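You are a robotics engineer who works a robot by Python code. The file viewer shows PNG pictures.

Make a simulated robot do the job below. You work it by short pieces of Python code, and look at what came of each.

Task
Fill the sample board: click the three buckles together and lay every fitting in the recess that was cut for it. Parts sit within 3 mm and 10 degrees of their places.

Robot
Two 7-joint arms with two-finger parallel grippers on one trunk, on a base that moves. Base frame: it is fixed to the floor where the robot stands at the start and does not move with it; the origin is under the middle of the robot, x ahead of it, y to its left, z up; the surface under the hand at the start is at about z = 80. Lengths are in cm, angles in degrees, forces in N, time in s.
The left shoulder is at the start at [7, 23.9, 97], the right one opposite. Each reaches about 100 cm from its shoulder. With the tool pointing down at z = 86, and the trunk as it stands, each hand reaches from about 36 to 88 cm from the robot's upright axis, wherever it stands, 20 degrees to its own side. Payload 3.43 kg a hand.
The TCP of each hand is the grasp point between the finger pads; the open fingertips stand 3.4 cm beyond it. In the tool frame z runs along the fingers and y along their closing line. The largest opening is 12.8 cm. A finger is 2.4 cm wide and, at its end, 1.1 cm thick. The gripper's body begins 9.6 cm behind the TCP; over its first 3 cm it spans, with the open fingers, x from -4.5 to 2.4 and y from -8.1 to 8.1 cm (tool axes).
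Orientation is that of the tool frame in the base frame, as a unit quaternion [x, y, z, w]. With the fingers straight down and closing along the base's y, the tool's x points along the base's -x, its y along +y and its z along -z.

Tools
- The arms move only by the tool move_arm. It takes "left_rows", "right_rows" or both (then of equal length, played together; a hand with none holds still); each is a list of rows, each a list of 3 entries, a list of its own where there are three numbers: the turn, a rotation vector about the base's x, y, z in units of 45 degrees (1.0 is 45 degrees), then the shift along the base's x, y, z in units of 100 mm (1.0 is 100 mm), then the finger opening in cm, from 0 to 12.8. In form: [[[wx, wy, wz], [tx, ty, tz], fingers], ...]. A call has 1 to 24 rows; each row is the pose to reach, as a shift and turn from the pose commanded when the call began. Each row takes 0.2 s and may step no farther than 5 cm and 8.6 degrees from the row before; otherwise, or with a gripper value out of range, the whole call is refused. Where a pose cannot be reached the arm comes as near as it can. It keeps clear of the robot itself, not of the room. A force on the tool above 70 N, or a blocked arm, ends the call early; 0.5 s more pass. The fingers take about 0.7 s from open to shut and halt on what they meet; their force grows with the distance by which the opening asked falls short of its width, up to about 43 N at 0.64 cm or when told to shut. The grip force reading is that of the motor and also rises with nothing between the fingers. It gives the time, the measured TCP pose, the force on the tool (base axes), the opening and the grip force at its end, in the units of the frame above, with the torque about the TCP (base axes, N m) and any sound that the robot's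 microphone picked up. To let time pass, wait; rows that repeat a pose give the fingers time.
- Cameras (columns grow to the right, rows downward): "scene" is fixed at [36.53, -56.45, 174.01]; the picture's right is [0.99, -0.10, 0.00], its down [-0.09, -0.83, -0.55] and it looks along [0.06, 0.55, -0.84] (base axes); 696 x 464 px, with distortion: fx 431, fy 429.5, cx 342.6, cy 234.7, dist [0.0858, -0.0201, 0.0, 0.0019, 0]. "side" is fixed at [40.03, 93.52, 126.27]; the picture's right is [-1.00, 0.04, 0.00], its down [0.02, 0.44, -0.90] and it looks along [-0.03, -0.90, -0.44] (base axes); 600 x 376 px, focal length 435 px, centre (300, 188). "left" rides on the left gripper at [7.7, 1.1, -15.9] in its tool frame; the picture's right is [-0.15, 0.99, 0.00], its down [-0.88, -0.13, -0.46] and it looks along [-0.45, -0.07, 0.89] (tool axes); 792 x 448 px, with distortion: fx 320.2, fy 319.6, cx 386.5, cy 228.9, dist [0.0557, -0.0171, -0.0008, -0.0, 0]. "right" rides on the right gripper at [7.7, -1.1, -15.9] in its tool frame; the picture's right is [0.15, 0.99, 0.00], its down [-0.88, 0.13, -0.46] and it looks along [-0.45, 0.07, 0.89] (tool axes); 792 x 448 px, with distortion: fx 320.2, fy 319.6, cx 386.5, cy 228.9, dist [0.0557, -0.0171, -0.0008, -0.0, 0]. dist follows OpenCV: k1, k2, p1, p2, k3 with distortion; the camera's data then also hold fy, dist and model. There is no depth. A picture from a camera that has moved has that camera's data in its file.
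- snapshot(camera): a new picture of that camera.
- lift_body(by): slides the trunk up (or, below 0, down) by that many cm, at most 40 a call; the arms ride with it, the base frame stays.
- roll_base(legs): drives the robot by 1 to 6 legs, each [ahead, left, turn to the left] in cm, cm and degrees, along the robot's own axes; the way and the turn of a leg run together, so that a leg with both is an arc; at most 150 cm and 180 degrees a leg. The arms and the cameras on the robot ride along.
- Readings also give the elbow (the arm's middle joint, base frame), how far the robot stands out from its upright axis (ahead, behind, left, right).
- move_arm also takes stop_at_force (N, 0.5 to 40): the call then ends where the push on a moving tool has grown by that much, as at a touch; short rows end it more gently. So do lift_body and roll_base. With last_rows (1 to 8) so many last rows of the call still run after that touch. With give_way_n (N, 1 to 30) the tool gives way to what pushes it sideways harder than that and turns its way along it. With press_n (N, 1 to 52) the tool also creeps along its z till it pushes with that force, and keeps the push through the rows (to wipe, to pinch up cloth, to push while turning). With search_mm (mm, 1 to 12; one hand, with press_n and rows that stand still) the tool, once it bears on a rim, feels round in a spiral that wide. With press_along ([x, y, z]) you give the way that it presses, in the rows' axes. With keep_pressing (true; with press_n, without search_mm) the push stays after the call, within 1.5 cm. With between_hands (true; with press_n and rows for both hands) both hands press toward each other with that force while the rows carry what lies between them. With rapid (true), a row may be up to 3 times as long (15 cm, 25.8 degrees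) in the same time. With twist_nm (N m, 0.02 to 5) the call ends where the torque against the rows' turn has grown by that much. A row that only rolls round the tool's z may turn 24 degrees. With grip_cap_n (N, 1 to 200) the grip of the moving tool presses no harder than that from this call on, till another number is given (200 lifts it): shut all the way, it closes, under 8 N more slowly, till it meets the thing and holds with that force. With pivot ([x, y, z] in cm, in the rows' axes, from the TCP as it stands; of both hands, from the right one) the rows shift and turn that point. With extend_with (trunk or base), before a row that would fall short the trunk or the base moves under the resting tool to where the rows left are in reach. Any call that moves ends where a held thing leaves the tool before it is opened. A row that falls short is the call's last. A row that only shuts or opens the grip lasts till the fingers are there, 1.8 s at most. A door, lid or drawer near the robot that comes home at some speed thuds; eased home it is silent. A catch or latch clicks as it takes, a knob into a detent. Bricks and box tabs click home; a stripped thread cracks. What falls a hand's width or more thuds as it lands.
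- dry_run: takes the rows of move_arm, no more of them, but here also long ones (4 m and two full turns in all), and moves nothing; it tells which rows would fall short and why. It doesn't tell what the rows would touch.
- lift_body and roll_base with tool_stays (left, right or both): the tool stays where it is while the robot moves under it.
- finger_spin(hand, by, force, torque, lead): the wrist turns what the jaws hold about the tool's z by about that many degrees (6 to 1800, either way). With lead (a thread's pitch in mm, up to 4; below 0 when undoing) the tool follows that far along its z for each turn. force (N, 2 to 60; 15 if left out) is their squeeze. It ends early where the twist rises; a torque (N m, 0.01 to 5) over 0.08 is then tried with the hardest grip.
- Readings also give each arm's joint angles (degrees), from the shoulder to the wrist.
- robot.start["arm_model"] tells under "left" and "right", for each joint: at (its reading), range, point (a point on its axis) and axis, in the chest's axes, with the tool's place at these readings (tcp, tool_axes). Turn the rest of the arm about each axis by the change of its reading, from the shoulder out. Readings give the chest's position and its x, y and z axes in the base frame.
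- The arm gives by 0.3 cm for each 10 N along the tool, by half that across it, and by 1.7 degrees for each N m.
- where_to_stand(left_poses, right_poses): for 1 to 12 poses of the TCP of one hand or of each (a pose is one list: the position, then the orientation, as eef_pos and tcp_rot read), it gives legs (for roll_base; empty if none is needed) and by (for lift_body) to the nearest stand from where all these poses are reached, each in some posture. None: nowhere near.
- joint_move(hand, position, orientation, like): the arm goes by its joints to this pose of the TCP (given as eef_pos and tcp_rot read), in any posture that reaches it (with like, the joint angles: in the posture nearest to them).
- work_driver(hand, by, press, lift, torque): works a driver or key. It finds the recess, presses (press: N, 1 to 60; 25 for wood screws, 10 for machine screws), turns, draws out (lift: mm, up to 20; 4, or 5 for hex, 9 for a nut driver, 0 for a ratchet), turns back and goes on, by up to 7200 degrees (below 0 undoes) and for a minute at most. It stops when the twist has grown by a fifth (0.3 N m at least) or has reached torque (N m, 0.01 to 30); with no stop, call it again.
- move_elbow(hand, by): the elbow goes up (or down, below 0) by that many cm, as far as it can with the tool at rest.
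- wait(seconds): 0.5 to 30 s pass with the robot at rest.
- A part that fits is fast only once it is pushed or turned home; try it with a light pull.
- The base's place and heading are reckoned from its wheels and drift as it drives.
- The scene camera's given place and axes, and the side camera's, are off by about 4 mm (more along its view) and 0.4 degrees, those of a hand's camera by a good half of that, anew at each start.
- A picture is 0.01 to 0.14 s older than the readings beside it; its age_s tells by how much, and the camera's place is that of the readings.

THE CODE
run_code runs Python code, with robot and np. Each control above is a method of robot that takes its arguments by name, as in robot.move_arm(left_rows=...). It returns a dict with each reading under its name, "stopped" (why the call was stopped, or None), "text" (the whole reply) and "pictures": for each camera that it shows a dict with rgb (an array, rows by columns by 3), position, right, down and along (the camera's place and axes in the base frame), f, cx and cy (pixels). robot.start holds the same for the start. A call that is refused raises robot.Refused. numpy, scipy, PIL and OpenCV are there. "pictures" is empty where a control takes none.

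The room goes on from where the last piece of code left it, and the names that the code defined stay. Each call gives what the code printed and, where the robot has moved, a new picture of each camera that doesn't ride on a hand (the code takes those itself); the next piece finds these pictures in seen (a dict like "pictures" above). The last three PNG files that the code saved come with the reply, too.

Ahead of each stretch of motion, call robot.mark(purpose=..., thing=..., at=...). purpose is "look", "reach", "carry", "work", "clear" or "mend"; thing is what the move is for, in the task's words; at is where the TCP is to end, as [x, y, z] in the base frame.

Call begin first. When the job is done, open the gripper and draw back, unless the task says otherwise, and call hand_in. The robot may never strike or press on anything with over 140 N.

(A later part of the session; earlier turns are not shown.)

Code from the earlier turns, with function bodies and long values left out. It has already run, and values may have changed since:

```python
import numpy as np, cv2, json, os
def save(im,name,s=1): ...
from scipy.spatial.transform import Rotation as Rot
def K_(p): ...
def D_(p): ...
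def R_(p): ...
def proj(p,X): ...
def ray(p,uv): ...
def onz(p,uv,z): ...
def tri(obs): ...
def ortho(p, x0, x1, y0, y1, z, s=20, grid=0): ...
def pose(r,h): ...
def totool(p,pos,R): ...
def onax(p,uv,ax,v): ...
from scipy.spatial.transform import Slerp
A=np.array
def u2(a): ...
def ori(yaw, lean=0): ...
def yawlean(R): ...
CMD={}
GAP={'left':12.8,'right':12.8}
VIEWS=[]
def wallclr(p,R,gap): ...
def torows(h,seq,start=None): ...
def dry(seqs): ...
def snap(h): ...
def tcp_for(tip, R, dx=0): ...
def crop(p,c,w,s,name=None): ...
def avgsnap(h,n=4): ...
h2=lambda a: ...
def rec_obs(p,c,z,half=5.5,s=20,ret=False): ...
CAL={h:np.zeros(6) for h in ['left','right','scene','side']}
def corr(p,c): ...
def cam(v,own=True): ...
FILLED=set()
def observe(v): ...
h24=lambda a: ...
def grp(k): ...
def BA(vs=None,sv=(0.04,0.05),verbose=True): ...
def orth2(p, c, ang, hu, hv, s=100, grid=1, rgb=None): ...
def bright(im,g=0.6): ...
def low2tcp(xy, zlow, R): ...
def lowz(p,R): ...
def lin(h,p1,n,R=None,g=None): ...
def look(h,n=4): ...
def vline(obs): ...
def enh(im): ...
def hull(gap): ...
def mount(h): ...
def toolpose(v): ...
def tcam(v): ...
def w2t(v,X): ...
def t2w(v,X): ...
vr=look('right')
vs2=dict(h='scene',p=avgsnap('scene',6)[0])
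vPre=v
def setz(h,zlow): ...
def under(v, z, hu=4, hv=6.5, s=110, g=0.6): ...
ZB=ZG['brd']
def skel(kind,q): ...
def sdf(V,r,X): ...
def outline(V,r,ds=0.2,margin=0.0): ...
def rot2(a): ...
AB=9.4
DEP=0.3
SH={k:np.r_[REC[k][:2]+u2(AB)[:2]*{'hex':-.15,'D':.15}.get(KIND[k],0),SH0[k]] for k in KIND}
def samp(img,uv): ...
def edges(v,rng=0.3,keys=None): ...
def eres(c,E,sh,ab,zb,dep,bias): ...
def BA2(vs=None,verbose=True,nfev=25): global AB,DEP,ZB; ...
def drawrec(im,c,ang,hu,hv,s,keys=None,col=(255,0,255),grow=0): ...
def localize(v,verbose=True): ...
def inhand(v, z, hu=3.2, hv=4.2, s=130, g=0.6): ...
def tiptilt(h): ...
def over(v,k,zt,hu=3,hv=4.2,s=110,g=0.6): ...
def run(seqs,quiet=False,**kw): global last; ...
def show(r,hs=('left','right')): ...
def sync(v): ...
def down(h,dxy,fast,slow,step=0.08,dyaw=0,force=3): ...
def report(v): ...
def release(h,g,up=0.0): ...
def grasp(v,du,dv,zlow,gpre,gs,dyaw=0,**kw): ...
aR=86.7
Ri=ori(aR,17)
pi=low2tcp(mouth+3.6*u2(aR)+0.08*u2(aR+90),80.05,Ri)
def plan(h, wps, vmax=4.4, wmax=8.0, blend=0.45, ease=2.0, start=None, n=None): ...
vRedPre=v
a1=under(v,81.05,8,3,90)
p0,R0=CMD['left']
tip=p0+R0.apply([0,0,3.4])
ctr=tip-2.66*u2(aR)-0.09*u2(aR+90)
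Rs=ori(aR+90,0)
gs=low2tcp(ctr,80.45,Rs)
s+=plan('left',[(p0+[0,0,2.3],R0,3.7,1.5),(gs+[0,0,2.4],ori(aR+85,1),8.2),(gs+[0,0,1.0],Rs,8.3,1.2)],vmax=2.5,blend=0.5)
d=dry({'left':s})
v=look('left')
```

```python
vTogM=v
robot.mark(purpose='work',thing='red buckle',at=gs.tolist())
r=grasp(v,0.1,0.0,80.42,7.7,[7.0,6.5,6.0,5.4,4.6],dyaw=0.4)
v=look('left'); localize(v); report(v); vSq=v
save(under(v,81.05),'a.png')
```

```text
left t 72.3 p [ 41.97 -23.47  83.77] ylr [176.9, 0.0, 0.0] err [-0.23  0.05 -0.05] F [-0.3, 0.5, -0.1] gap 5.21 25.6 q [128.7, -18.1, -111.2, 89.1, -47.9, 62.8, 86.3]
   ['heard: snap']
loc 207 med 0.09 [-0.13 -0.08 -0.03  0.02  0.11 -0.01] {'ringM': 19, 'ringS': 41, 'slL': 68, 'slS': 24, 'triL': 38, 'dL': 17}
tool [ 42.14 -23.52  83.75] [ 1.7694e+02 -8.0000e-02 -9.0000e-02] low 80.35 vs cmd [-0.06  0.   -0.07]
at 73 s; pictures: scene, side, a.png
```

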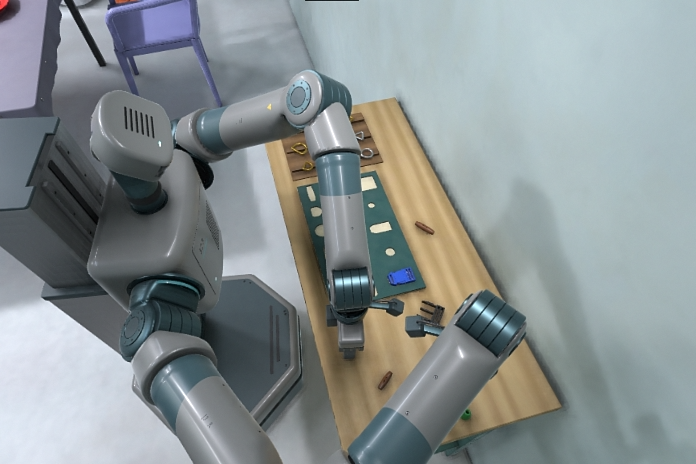

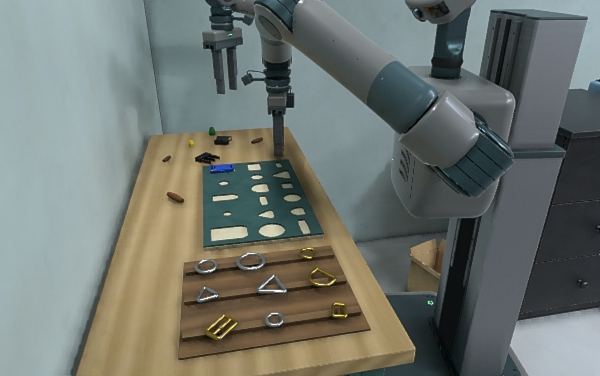

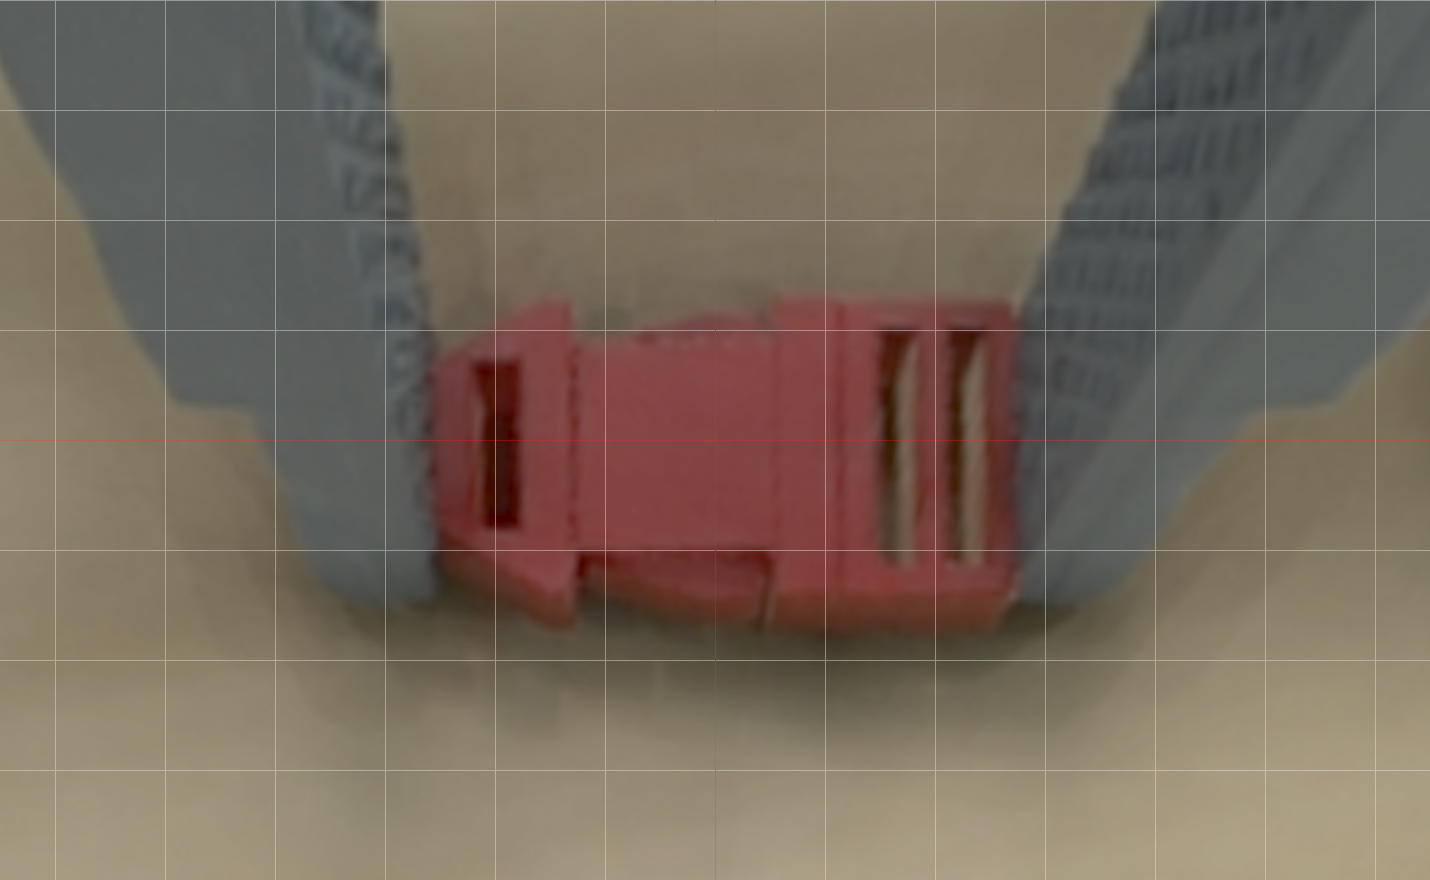

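```python
BA2(verbose=False); mount('left'); print(np.round(CAL['left'],2),ZB,DEP,AB)
sync(vSq); p0,R0=CMD['left']
def carry_to(h,k,yaw,pt,hover=0.55,lift=3.2,via=None,thing='',off=(0,0),go=True):
    # pt: the part's reference point at its underside, in the tool's frame
    p0,R0=CMD[h]; y0=yawlean(R0)[0]; g=GAP[h]; Rp=ori(yaw,0)
    pp=np.r_[SH[k][:2]+off,ZB+hover]-Rp.apply(pt); d=pp-p0; d[2]=0; e=d/np.linalg.norm(d)
    dy=(yaw-y0+180)%360-180 if via is None else via
    zc=max(p0[2]+lift,pp[2]+2.2); l0=yawlean(R0)[1]
    w=[(np.r_[(p0+0.6*e)[:2],zc],ori(y0+0.03*dy,l0),g,2.0)]
    if abs(dy)>150: w.append((np.r_[((p0+pp)/2)[:2],zc],ori(y0+dy/2,l0/2),g))
    w+=[(np.r_[(pp-0.6*e)[:2],zc],ori(y0+0.97*dy),g),(pp,Rp,g,1.5)]
    s=plan(h,w,vmax=4.2,blend=.5); dd=robot.dry_run(**{h+'_rows':torows(h,[s[i] for i in np.unique(np.round(np.linspace(0,len(s)-1,min(24,len(s)))).astype(int))])})
    wc=min(wallclr(*x) for x in s); print(len(s),'rows, wall %.1f'%wc,dd['text'])
    if not go: return s
    assert 'every row is in reach' in dd['text'] and wc>0.3
    robot.mark(purpose='carry',thing=thing,at=(pp-[0,0,hover+0.3]).tolist())
    run({h:s}); v=look(h); localize(v); report(v); sync(v); return v
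v=carry_to('left','redB',AB+90,[0.06,-0.09,3.7],lift=4,thing='red buckle')
save(np.hstack([over(v,'redB',3.7,2.3,3.4,125),over(v,'redB',2.7,2.3,3.4,125)]),'c.png')
```

```text
[ 0.05  0.27 -0.16 -0.14  0.06  0.11] 81.20095054576836 0.3522843437265632 9.63598411865686
15 rows, wall 16.1 every row is in reach
left t 78.1 p [53.96  5.97 85.5 ] ylr [99.2, 0.1, 0.3] err [0.03 0.09 0.05] F [-0.1, -0.1, -0.8] gap 5.21 26.0 q [117.0, 23.4, -106.3, 106.9, -67.3, 78.5, -3.1]
loc 310 med 0.12 [ 0.03 -0.07 -0.11  0.05  0.16 -0.01] {'redB': 6, 'yellow': 3, 'green': 33, 'ringM': 55, 'ringS': 13, 'slS': 46, 'triL': 9, 'triS': 9, 'dL': 80, 'dS': 22, 'togM': 34}
tool [53.98  6.03 85.49] [99.3   0.1   0.26] low 82.09 vs cmd [0.06 0.16 0.04]
at 78 s; pictures: scene, side, c.png
```

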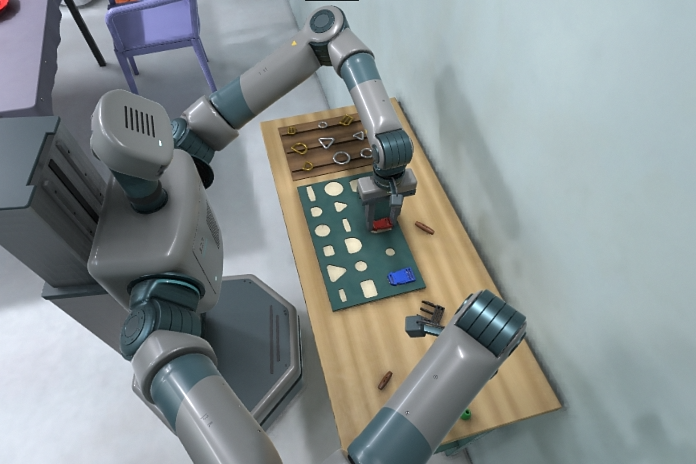

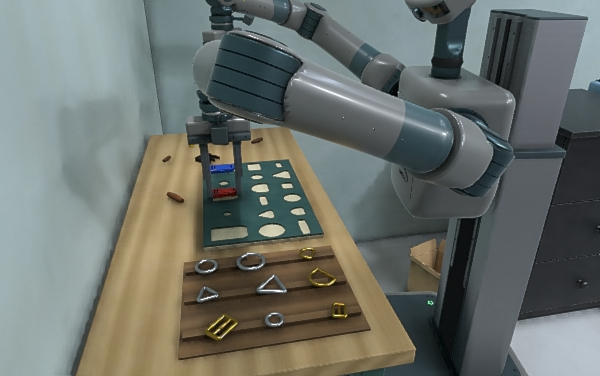

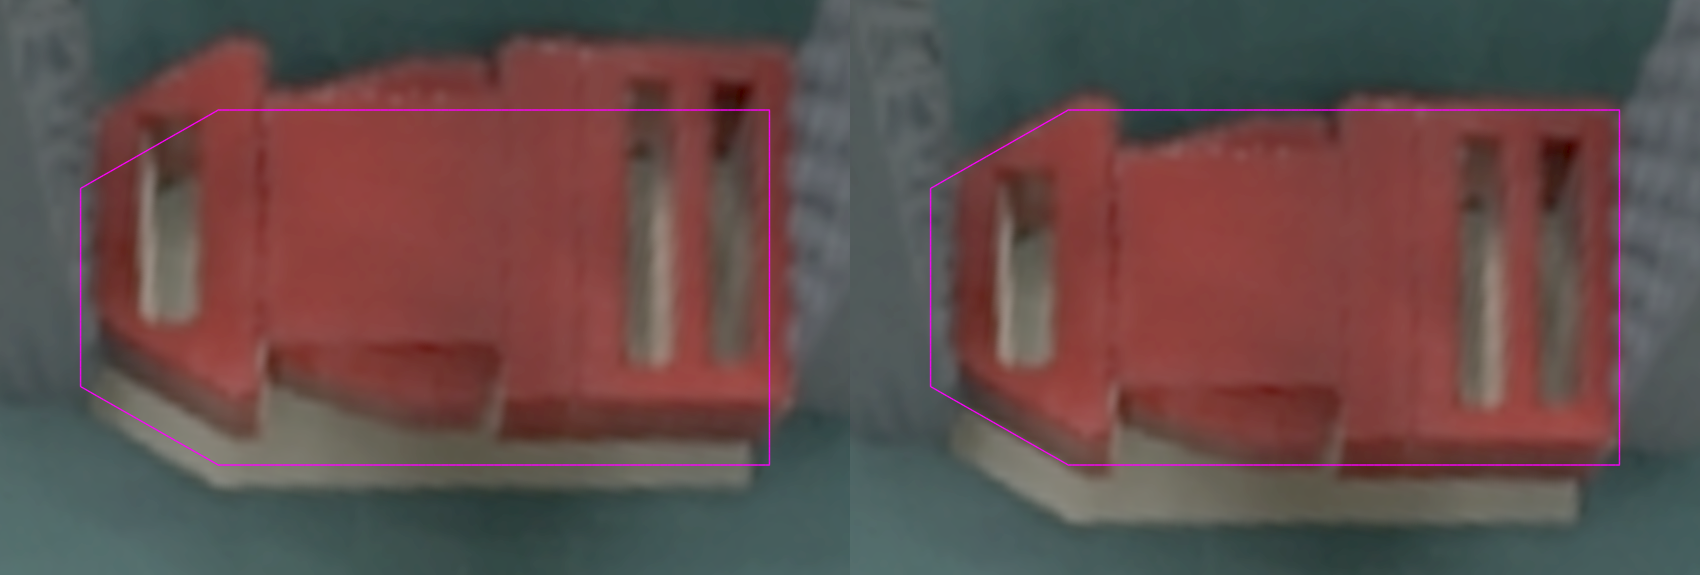

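```python
r=down('left',-0.155*u2(99.6)+0.085*u2(189.6),0.4,0.95,dyaw=0.3)
v=look('left'); localize(v); report(v); sync(v)
save(np.hstack([over(v,'redB',3.7,2.3,3.4,125),over(v,'redB',2.7,2.3,3.4,125)]),'c.png')
```

```text
left t 82.9 p [54.02  5.89 84.65] ylr [99.8, -0.1, 0.2] err [0.09 0.02 0.  ] F [0.9, 1.8, -1.2] gap 5.21 25.3 q [116.4, 23.0, -106.7, 107.2, -68.1, 78.0, -1.9]
   ['stopped in row 10 (left hand): the force on the tool changed by as muc']
loc 282 med 0.15 [ 0.01 -0.    0.07  0.08  0.04  0.07] {'yellow': 4, 'green': 32, 'ringM': 55, 'ringS': 14, 'slS': 46, 'triL': 13, 'dL': 80, 'dS': 5, 'togM': 33}
tool [53.93  5.83 84.66] [99.81 -0.18  0.14] low 81.26 vs cmd [ 0.01 -0.04  0.01]
at 83 s; pictures: scene, side, c.png
```

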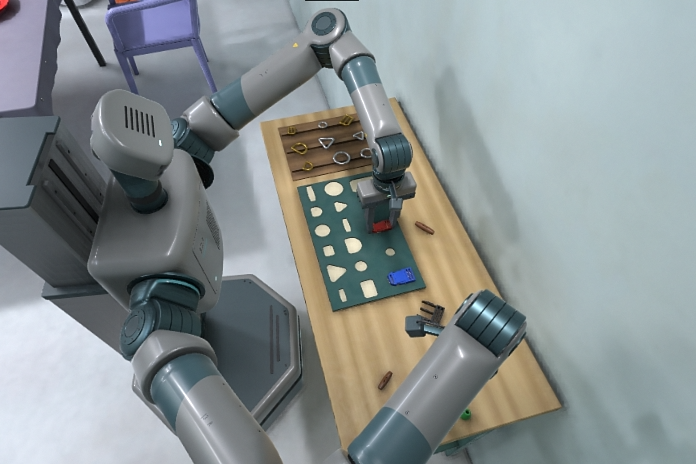

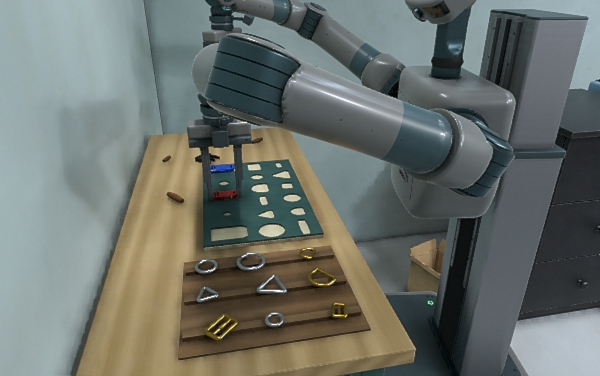

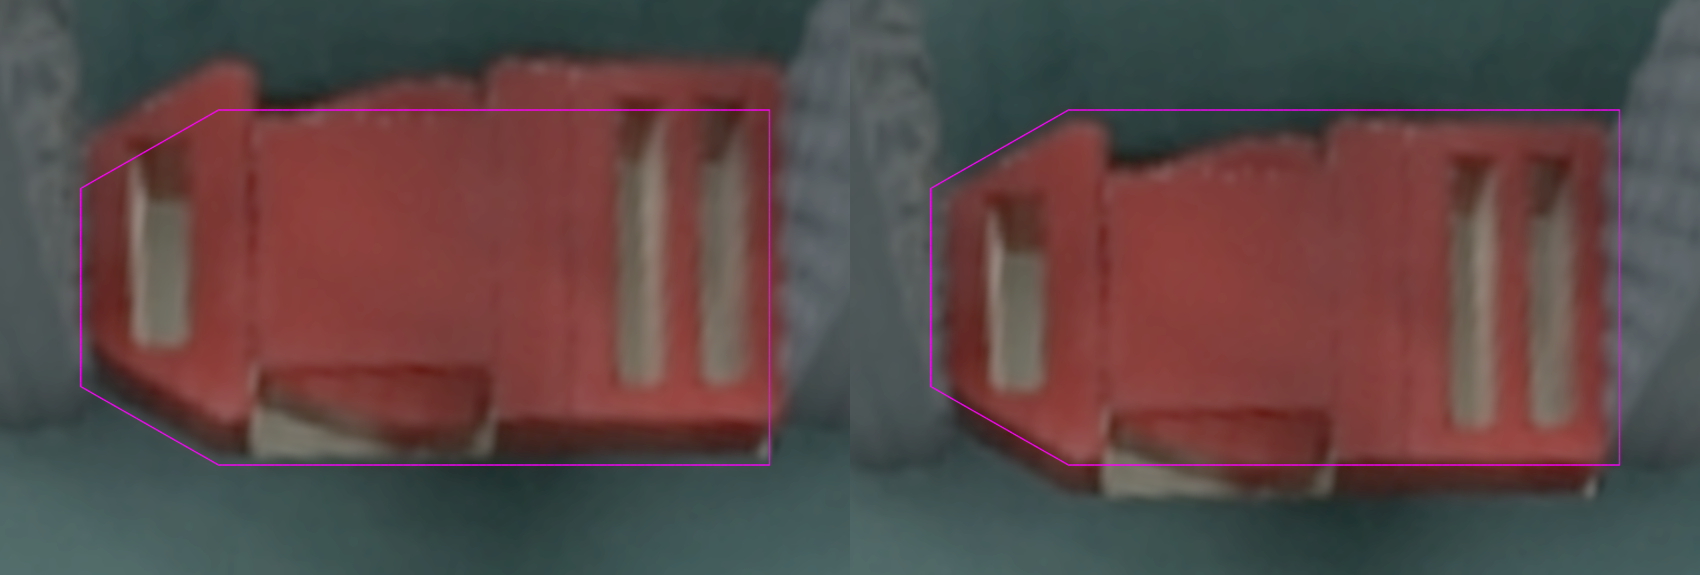

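```python
FILLED.add('redB')
for w in VIEWS: w['early']=True
cF=A([59.1,-32.7,81.2]); 
save(np.hstack([bright(orth2(cam(w),cF+4*u2(-96),84,8,7,55),.7) for w in (vr,vs2)]),'a.png')
cM=A([62.9,-19.4,81.2])
save(np.hstack([bright(orth2(cam(w),cM,150,4.5,3.2,85),.6) for w in (vr,vPre,vRedPre)]),'b.png')
crop(vr['p'],(435,213),(75,25),10,'c.png')
```

```text
at 83 s; pictures: a.png, b.png, c.png
```

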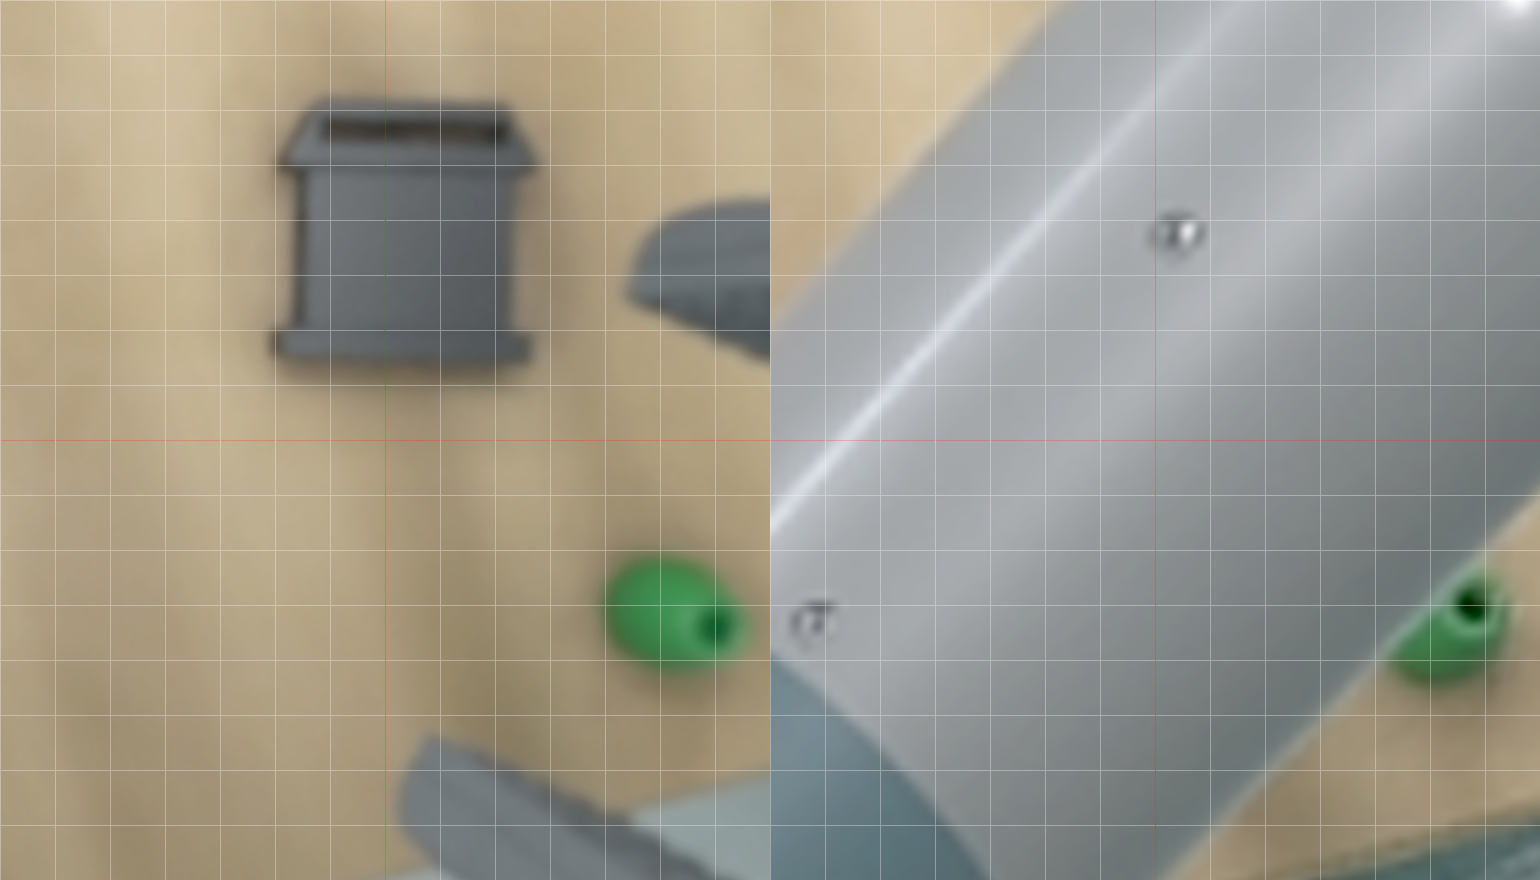

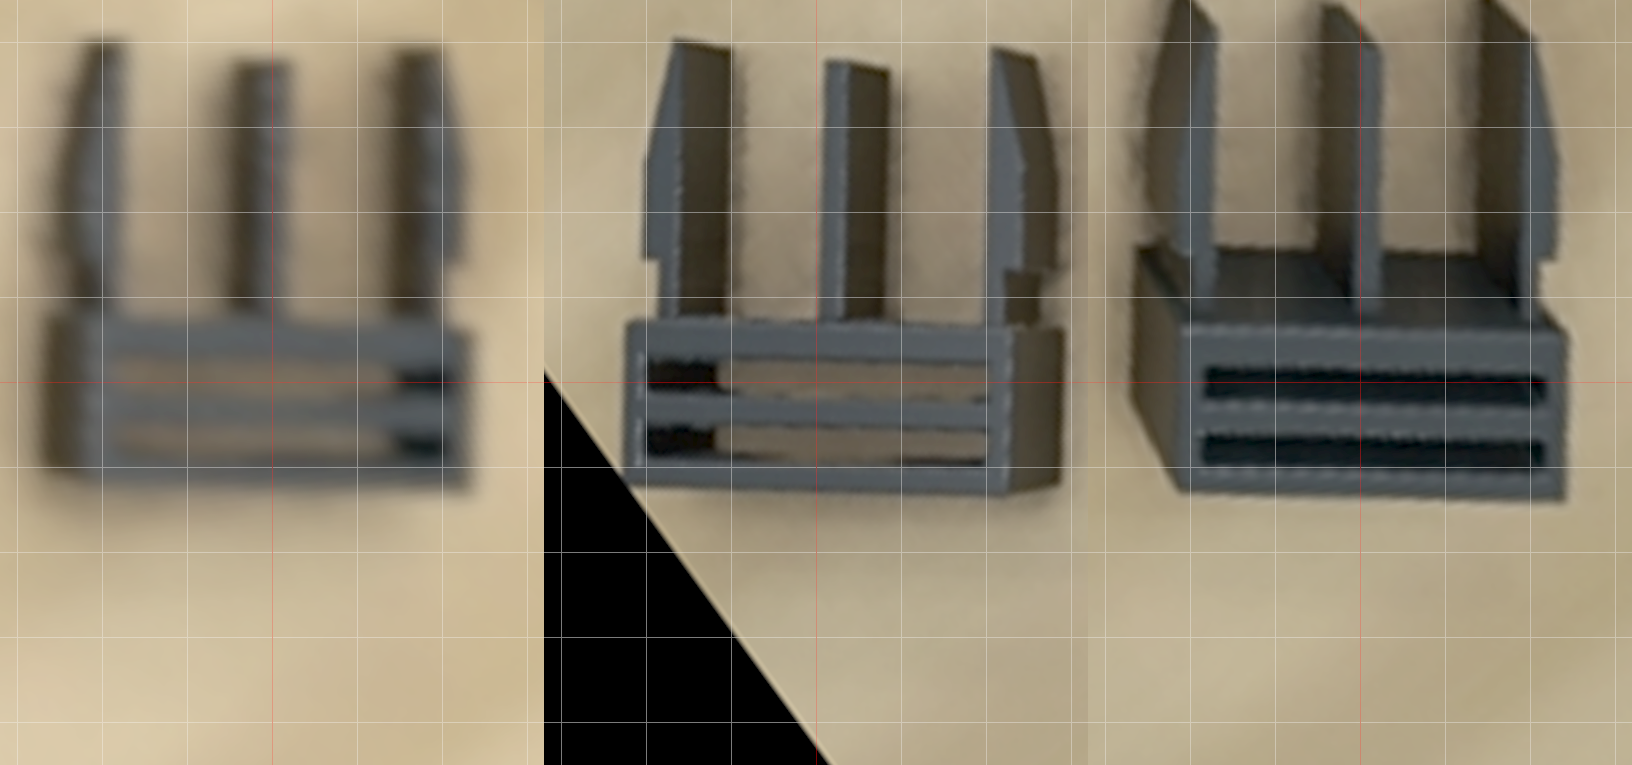

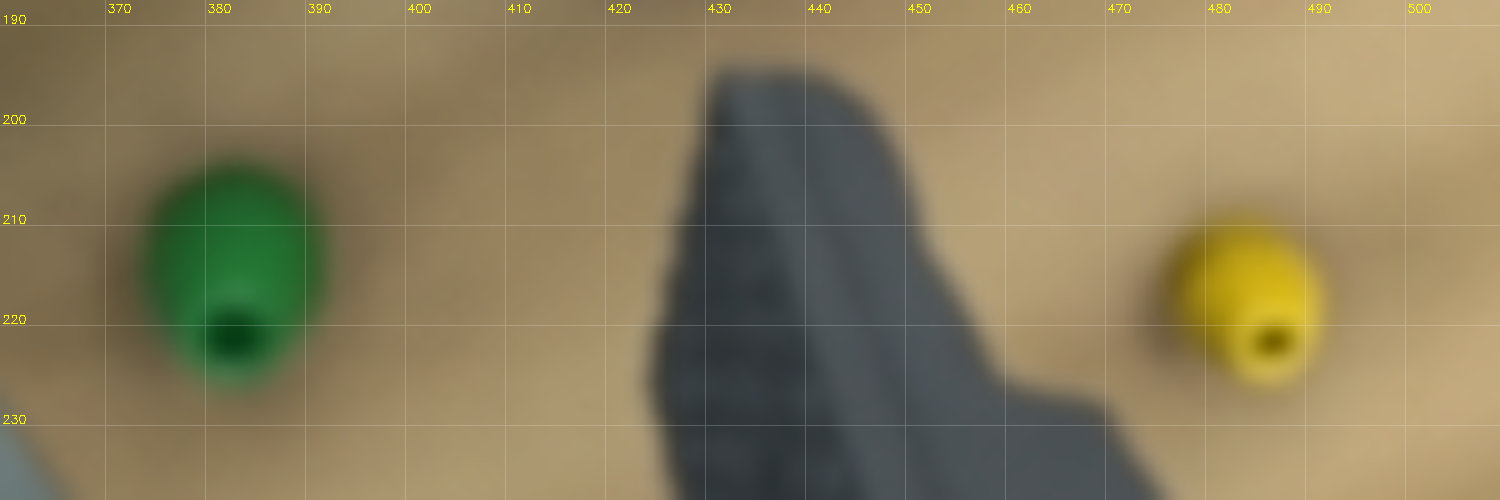

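```python
cM=cM-0.3*u2(150)-0.05*u2(240); aM=148.8
mouthK=cF+4*u2(-96)+1.45*u2(84)-0.38*u2(174); aK=82.2
mount('right'); print(toolpose(vr)[0]-CMD['right'][0])
p0,R0=CMD['left']
robot.mark(purpose='clear',thing='red buckle',at=[44,43,98.5])
sL=[(p0,R0,6.2)]; GAP['left']=6.2
sL+=plan('left',[(p0+[0,0,3.5],R0,6.2,1.6),([44,43,98.5],ori(99.6),4.0)],vmax=4.2)
dry({'left':sL})
r=run({'left':sL})
vTray=look('left',6); localize(vTray); report(vTray)
Rk=ori(aM-180); gk=low2tcp(cM-0.1*u2(aM),81.9,Rk)
sR=plan('right',[(gk+[-.5,-1.5,3.5],Rk,6.0),(gk,Rk,6.0,1.6)],vmax=4.2)
dry({'right':sR})
robot.mark(purpose='reach',thing='black buckle, pronged half',at=(gk-[0,0,1.7]).tolist())
r=run({'right':sR})
v=look('right'); localize(v); report(v)
save(under(v,81.3,5,4.5,90),'a.png'); save(v['p']['rgb'],'b.png',2); save(vTray['p']['rgb'],'c.png',2)
```

```text
[-0.17309116  0.1647226   0.07198551]
15 rows; wall {'left': np.float64(16.1)} every row is in reach
left t 87.8 p [43.92 42.97 98.46] ylr [99.1, 0.1, 0.3] err [-0.08 -0.03 -0.04] F [-0.6, -0.1, -0.5] gap 3.95 0.1 q [134.4, 70.4, -102.5, 112.8, -63.9, 111.0, -35.1]
few edges 0
tool [43.88 43.07 98.57] [99.22  0.26  0.39] low 95.16 vs cmd [-0.12  0.07  0.07]
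10 rows; wall {'right': np.float64(11.3)} every row is in reach
right t 90.9 p [ 63.22 -19.62  85.28] ylr [-31.0, 0.3, -0.1] err [-0.05 -0.06 -0.02] F [0.1, -0.1, -0.7] gap 5.96 0.1 q [111.6, 35.1, -104.7, 94.1, -72.5, 86.8, -92.7]
few edges 0
tool [ 63.21 -19.82  85.25] [-31.08   0.22  -0.1 ] low 81.84 vs cmd [-0.06 -0.26 -0.05]
at 91 s; pictures: scene, side, a.png, b.png, c.png
```

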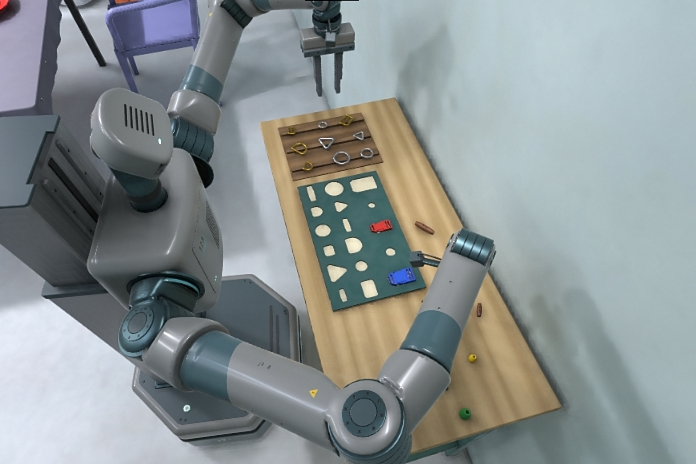

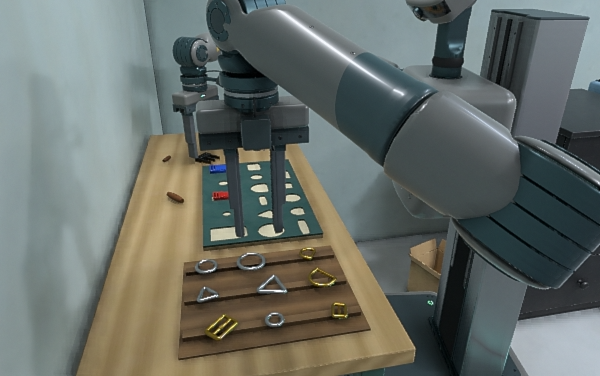

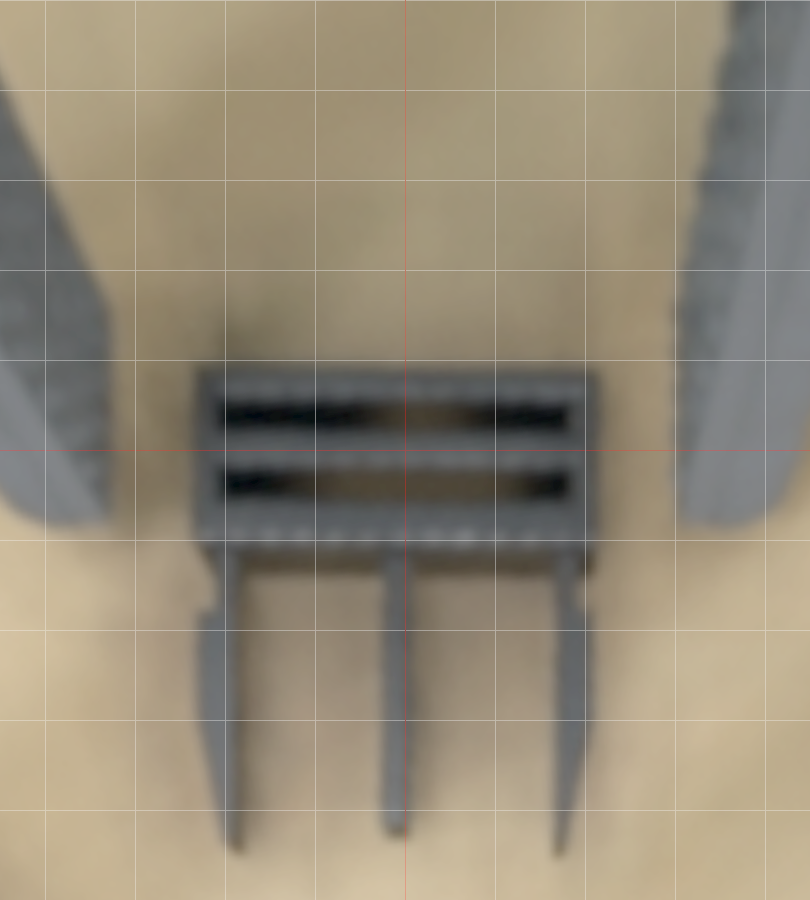

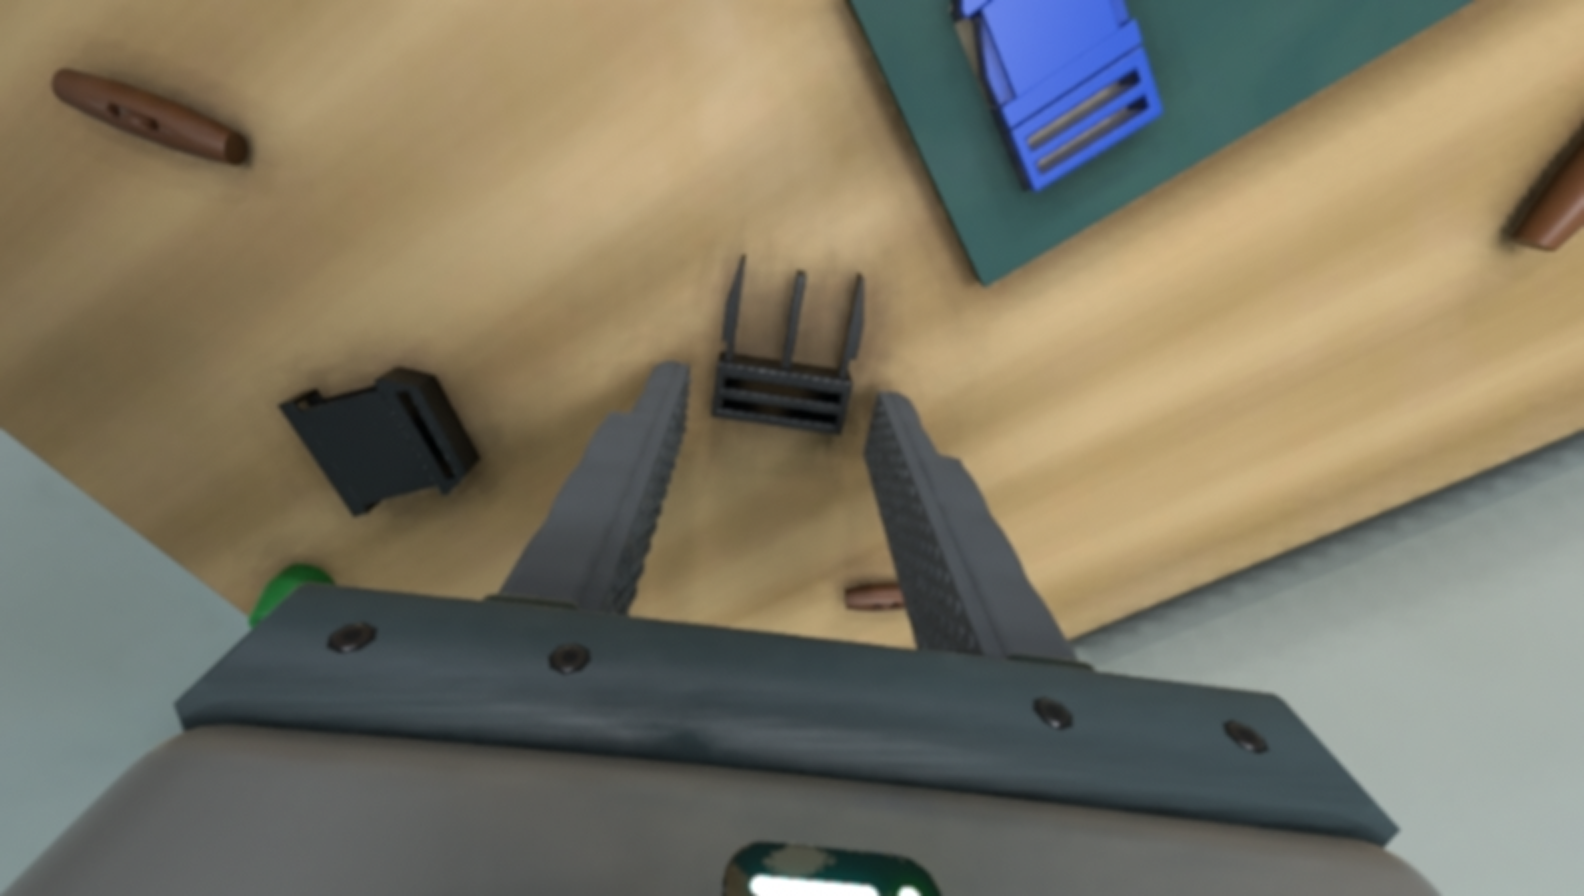

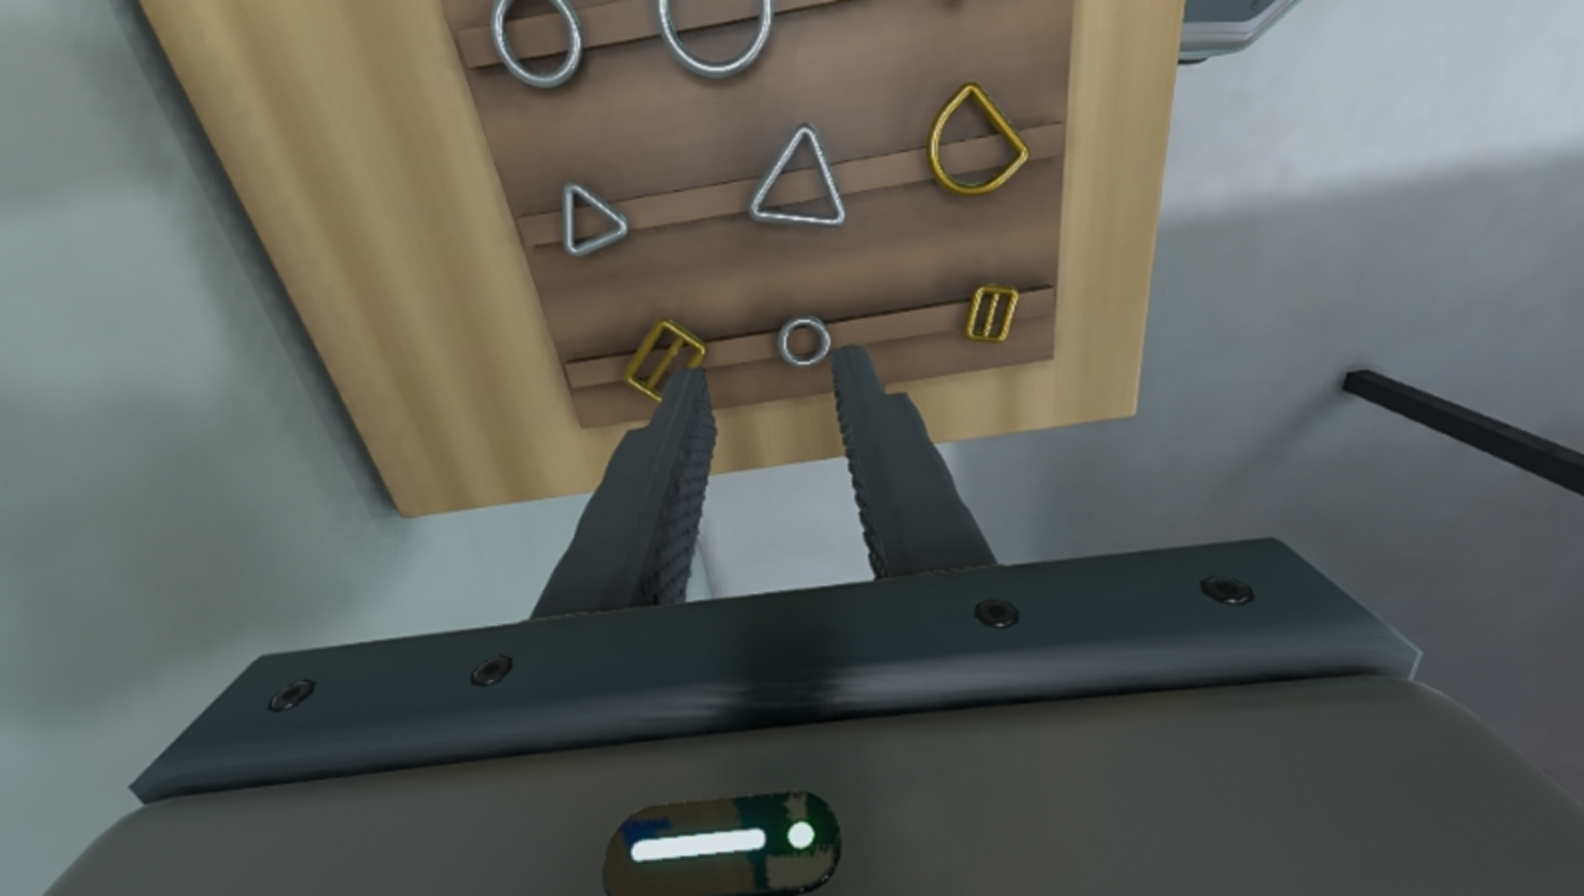

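```python
v['obs']={'brdB':h2([984,286])}
r=grasp(v,0.0,0.0,80.35,5.5,[4.7,3.7],dyaw=-0.3)
v=look('right'); report(v); vGraspBlack=v
save(under(v,81.3,5,4.5,90),'a.png')
```

```text
right t 92.7 p [ 63.08 -19.54  83.83] ylr [-31.5, 0.6, 0.2] err [-0.13  0.28  0.08] F [-0.3, 0.0, 0.4] gap 4.49 34.8 q [110.4, 35.3, -105.0, 94.5, -73.3, 85.8, -92.0]
tool [ 63.25 -19.57  83.78] [-3.157e+01  5.400e-01 -1.000e-02] low 80.37 vs cmd [0.04 0.25 0.02]
at 93 s; pictures: scene, side, a.png
```

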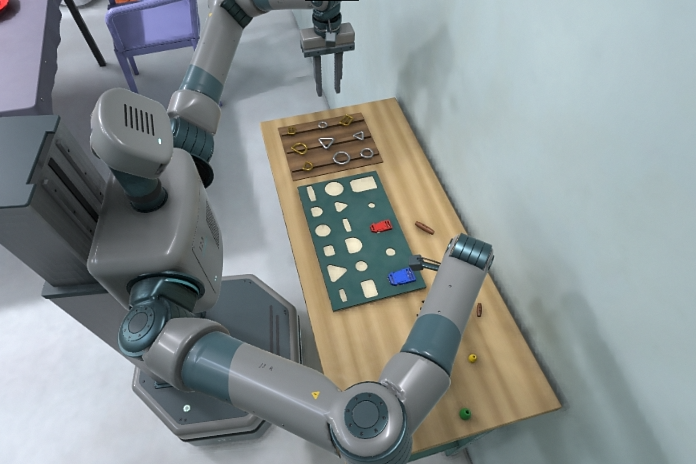

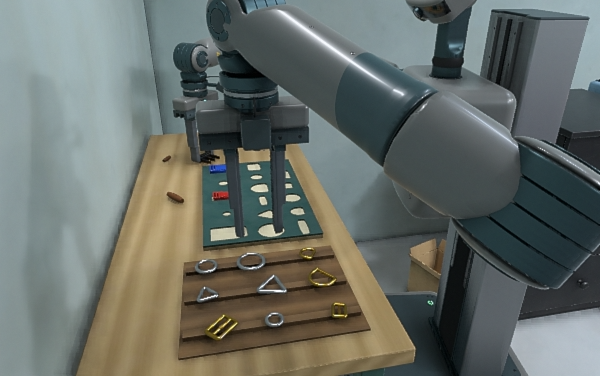

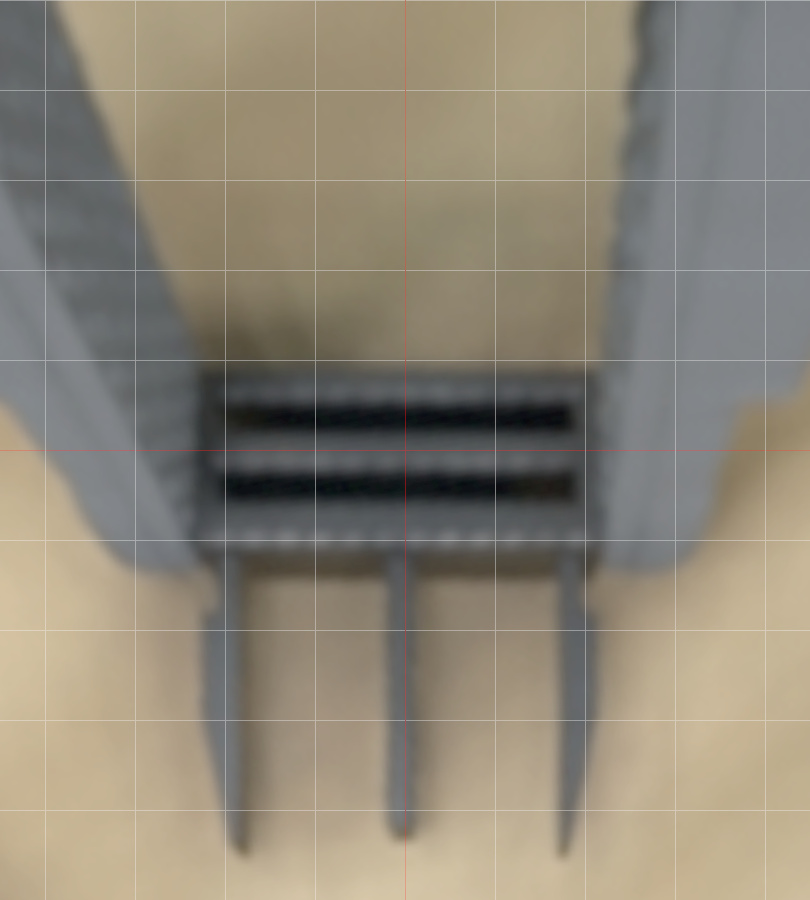

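```python
p0,R0=CMD['right']; CMD['right']=(A([63.17,-19.58,83.79]),R0); p0=CMD['right'][0]
Ri=ori(aK-180); pi=low2tcp(mouthK-5.0*u2(aK)-0.04*u2(aK-90),80.37,Ri)
s=plan('right',[(p0+[-.5,-.8,4.3],ori(-34),3.7,2.2),(pi+[-1.0,.8,4.5],ori(aK-178),3.7),(pi+[-0.15,0,0.9],Ri,3.7,1.4)],vmax=4,blend=.5)
dry({'right':s}); print([round(float(lowz(p,R)),1) for p,R,g in s])
robot.mark(purpose='carry',thing='black buckle, pronged half',at=pi.tolist())
r=run({'right':s})
v=look('right'); report(v)
def under(v,z,hu=4,hv=6.5,s=110,g=0.6,du=0):
    p,R=toolpose(v); tip=p+R.apply([0,0,3.4]); a=yawlean(R)[0]; return bright(orth2(cam(v),A([tip[0],tip[1],z])+du*u2(a),a,hu,hv,s),g)
save(under(v,81.3,6.5,7,80,du=-4),'a.png'); save(v['p']['rgb'],'b.png',2)
```

```text
15 rows; wall {'right': np.float64(11.5)} every row is in reach
[80.9, 82.4, 84.1, 84.7, 84.7, 84.8, 84.8, 84.8, 84.8, 84.8, 84.5, 83.7, 82.5, 81.6, 81.3]
right t 96.2 p [ 58.4  -40.22  84.56] ylr [-97.5, 0.2, 0.3] err [ 0.06  0.   -0.11] F [0.3, 0.9, -0.2] gap 4.49 35.7 q [119.9, 58.1, -114.8, 99.9, -74.8, 88.1, -44.2]
tool [ 58.36 -40.3   84.69] [-9.755e+01  9.000e-02  1.900e-01] low 81.29 vs cmd [ 0.02 -0.08  0.02]
at 96 s; pictures: scene, side, a.png, b.png
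```

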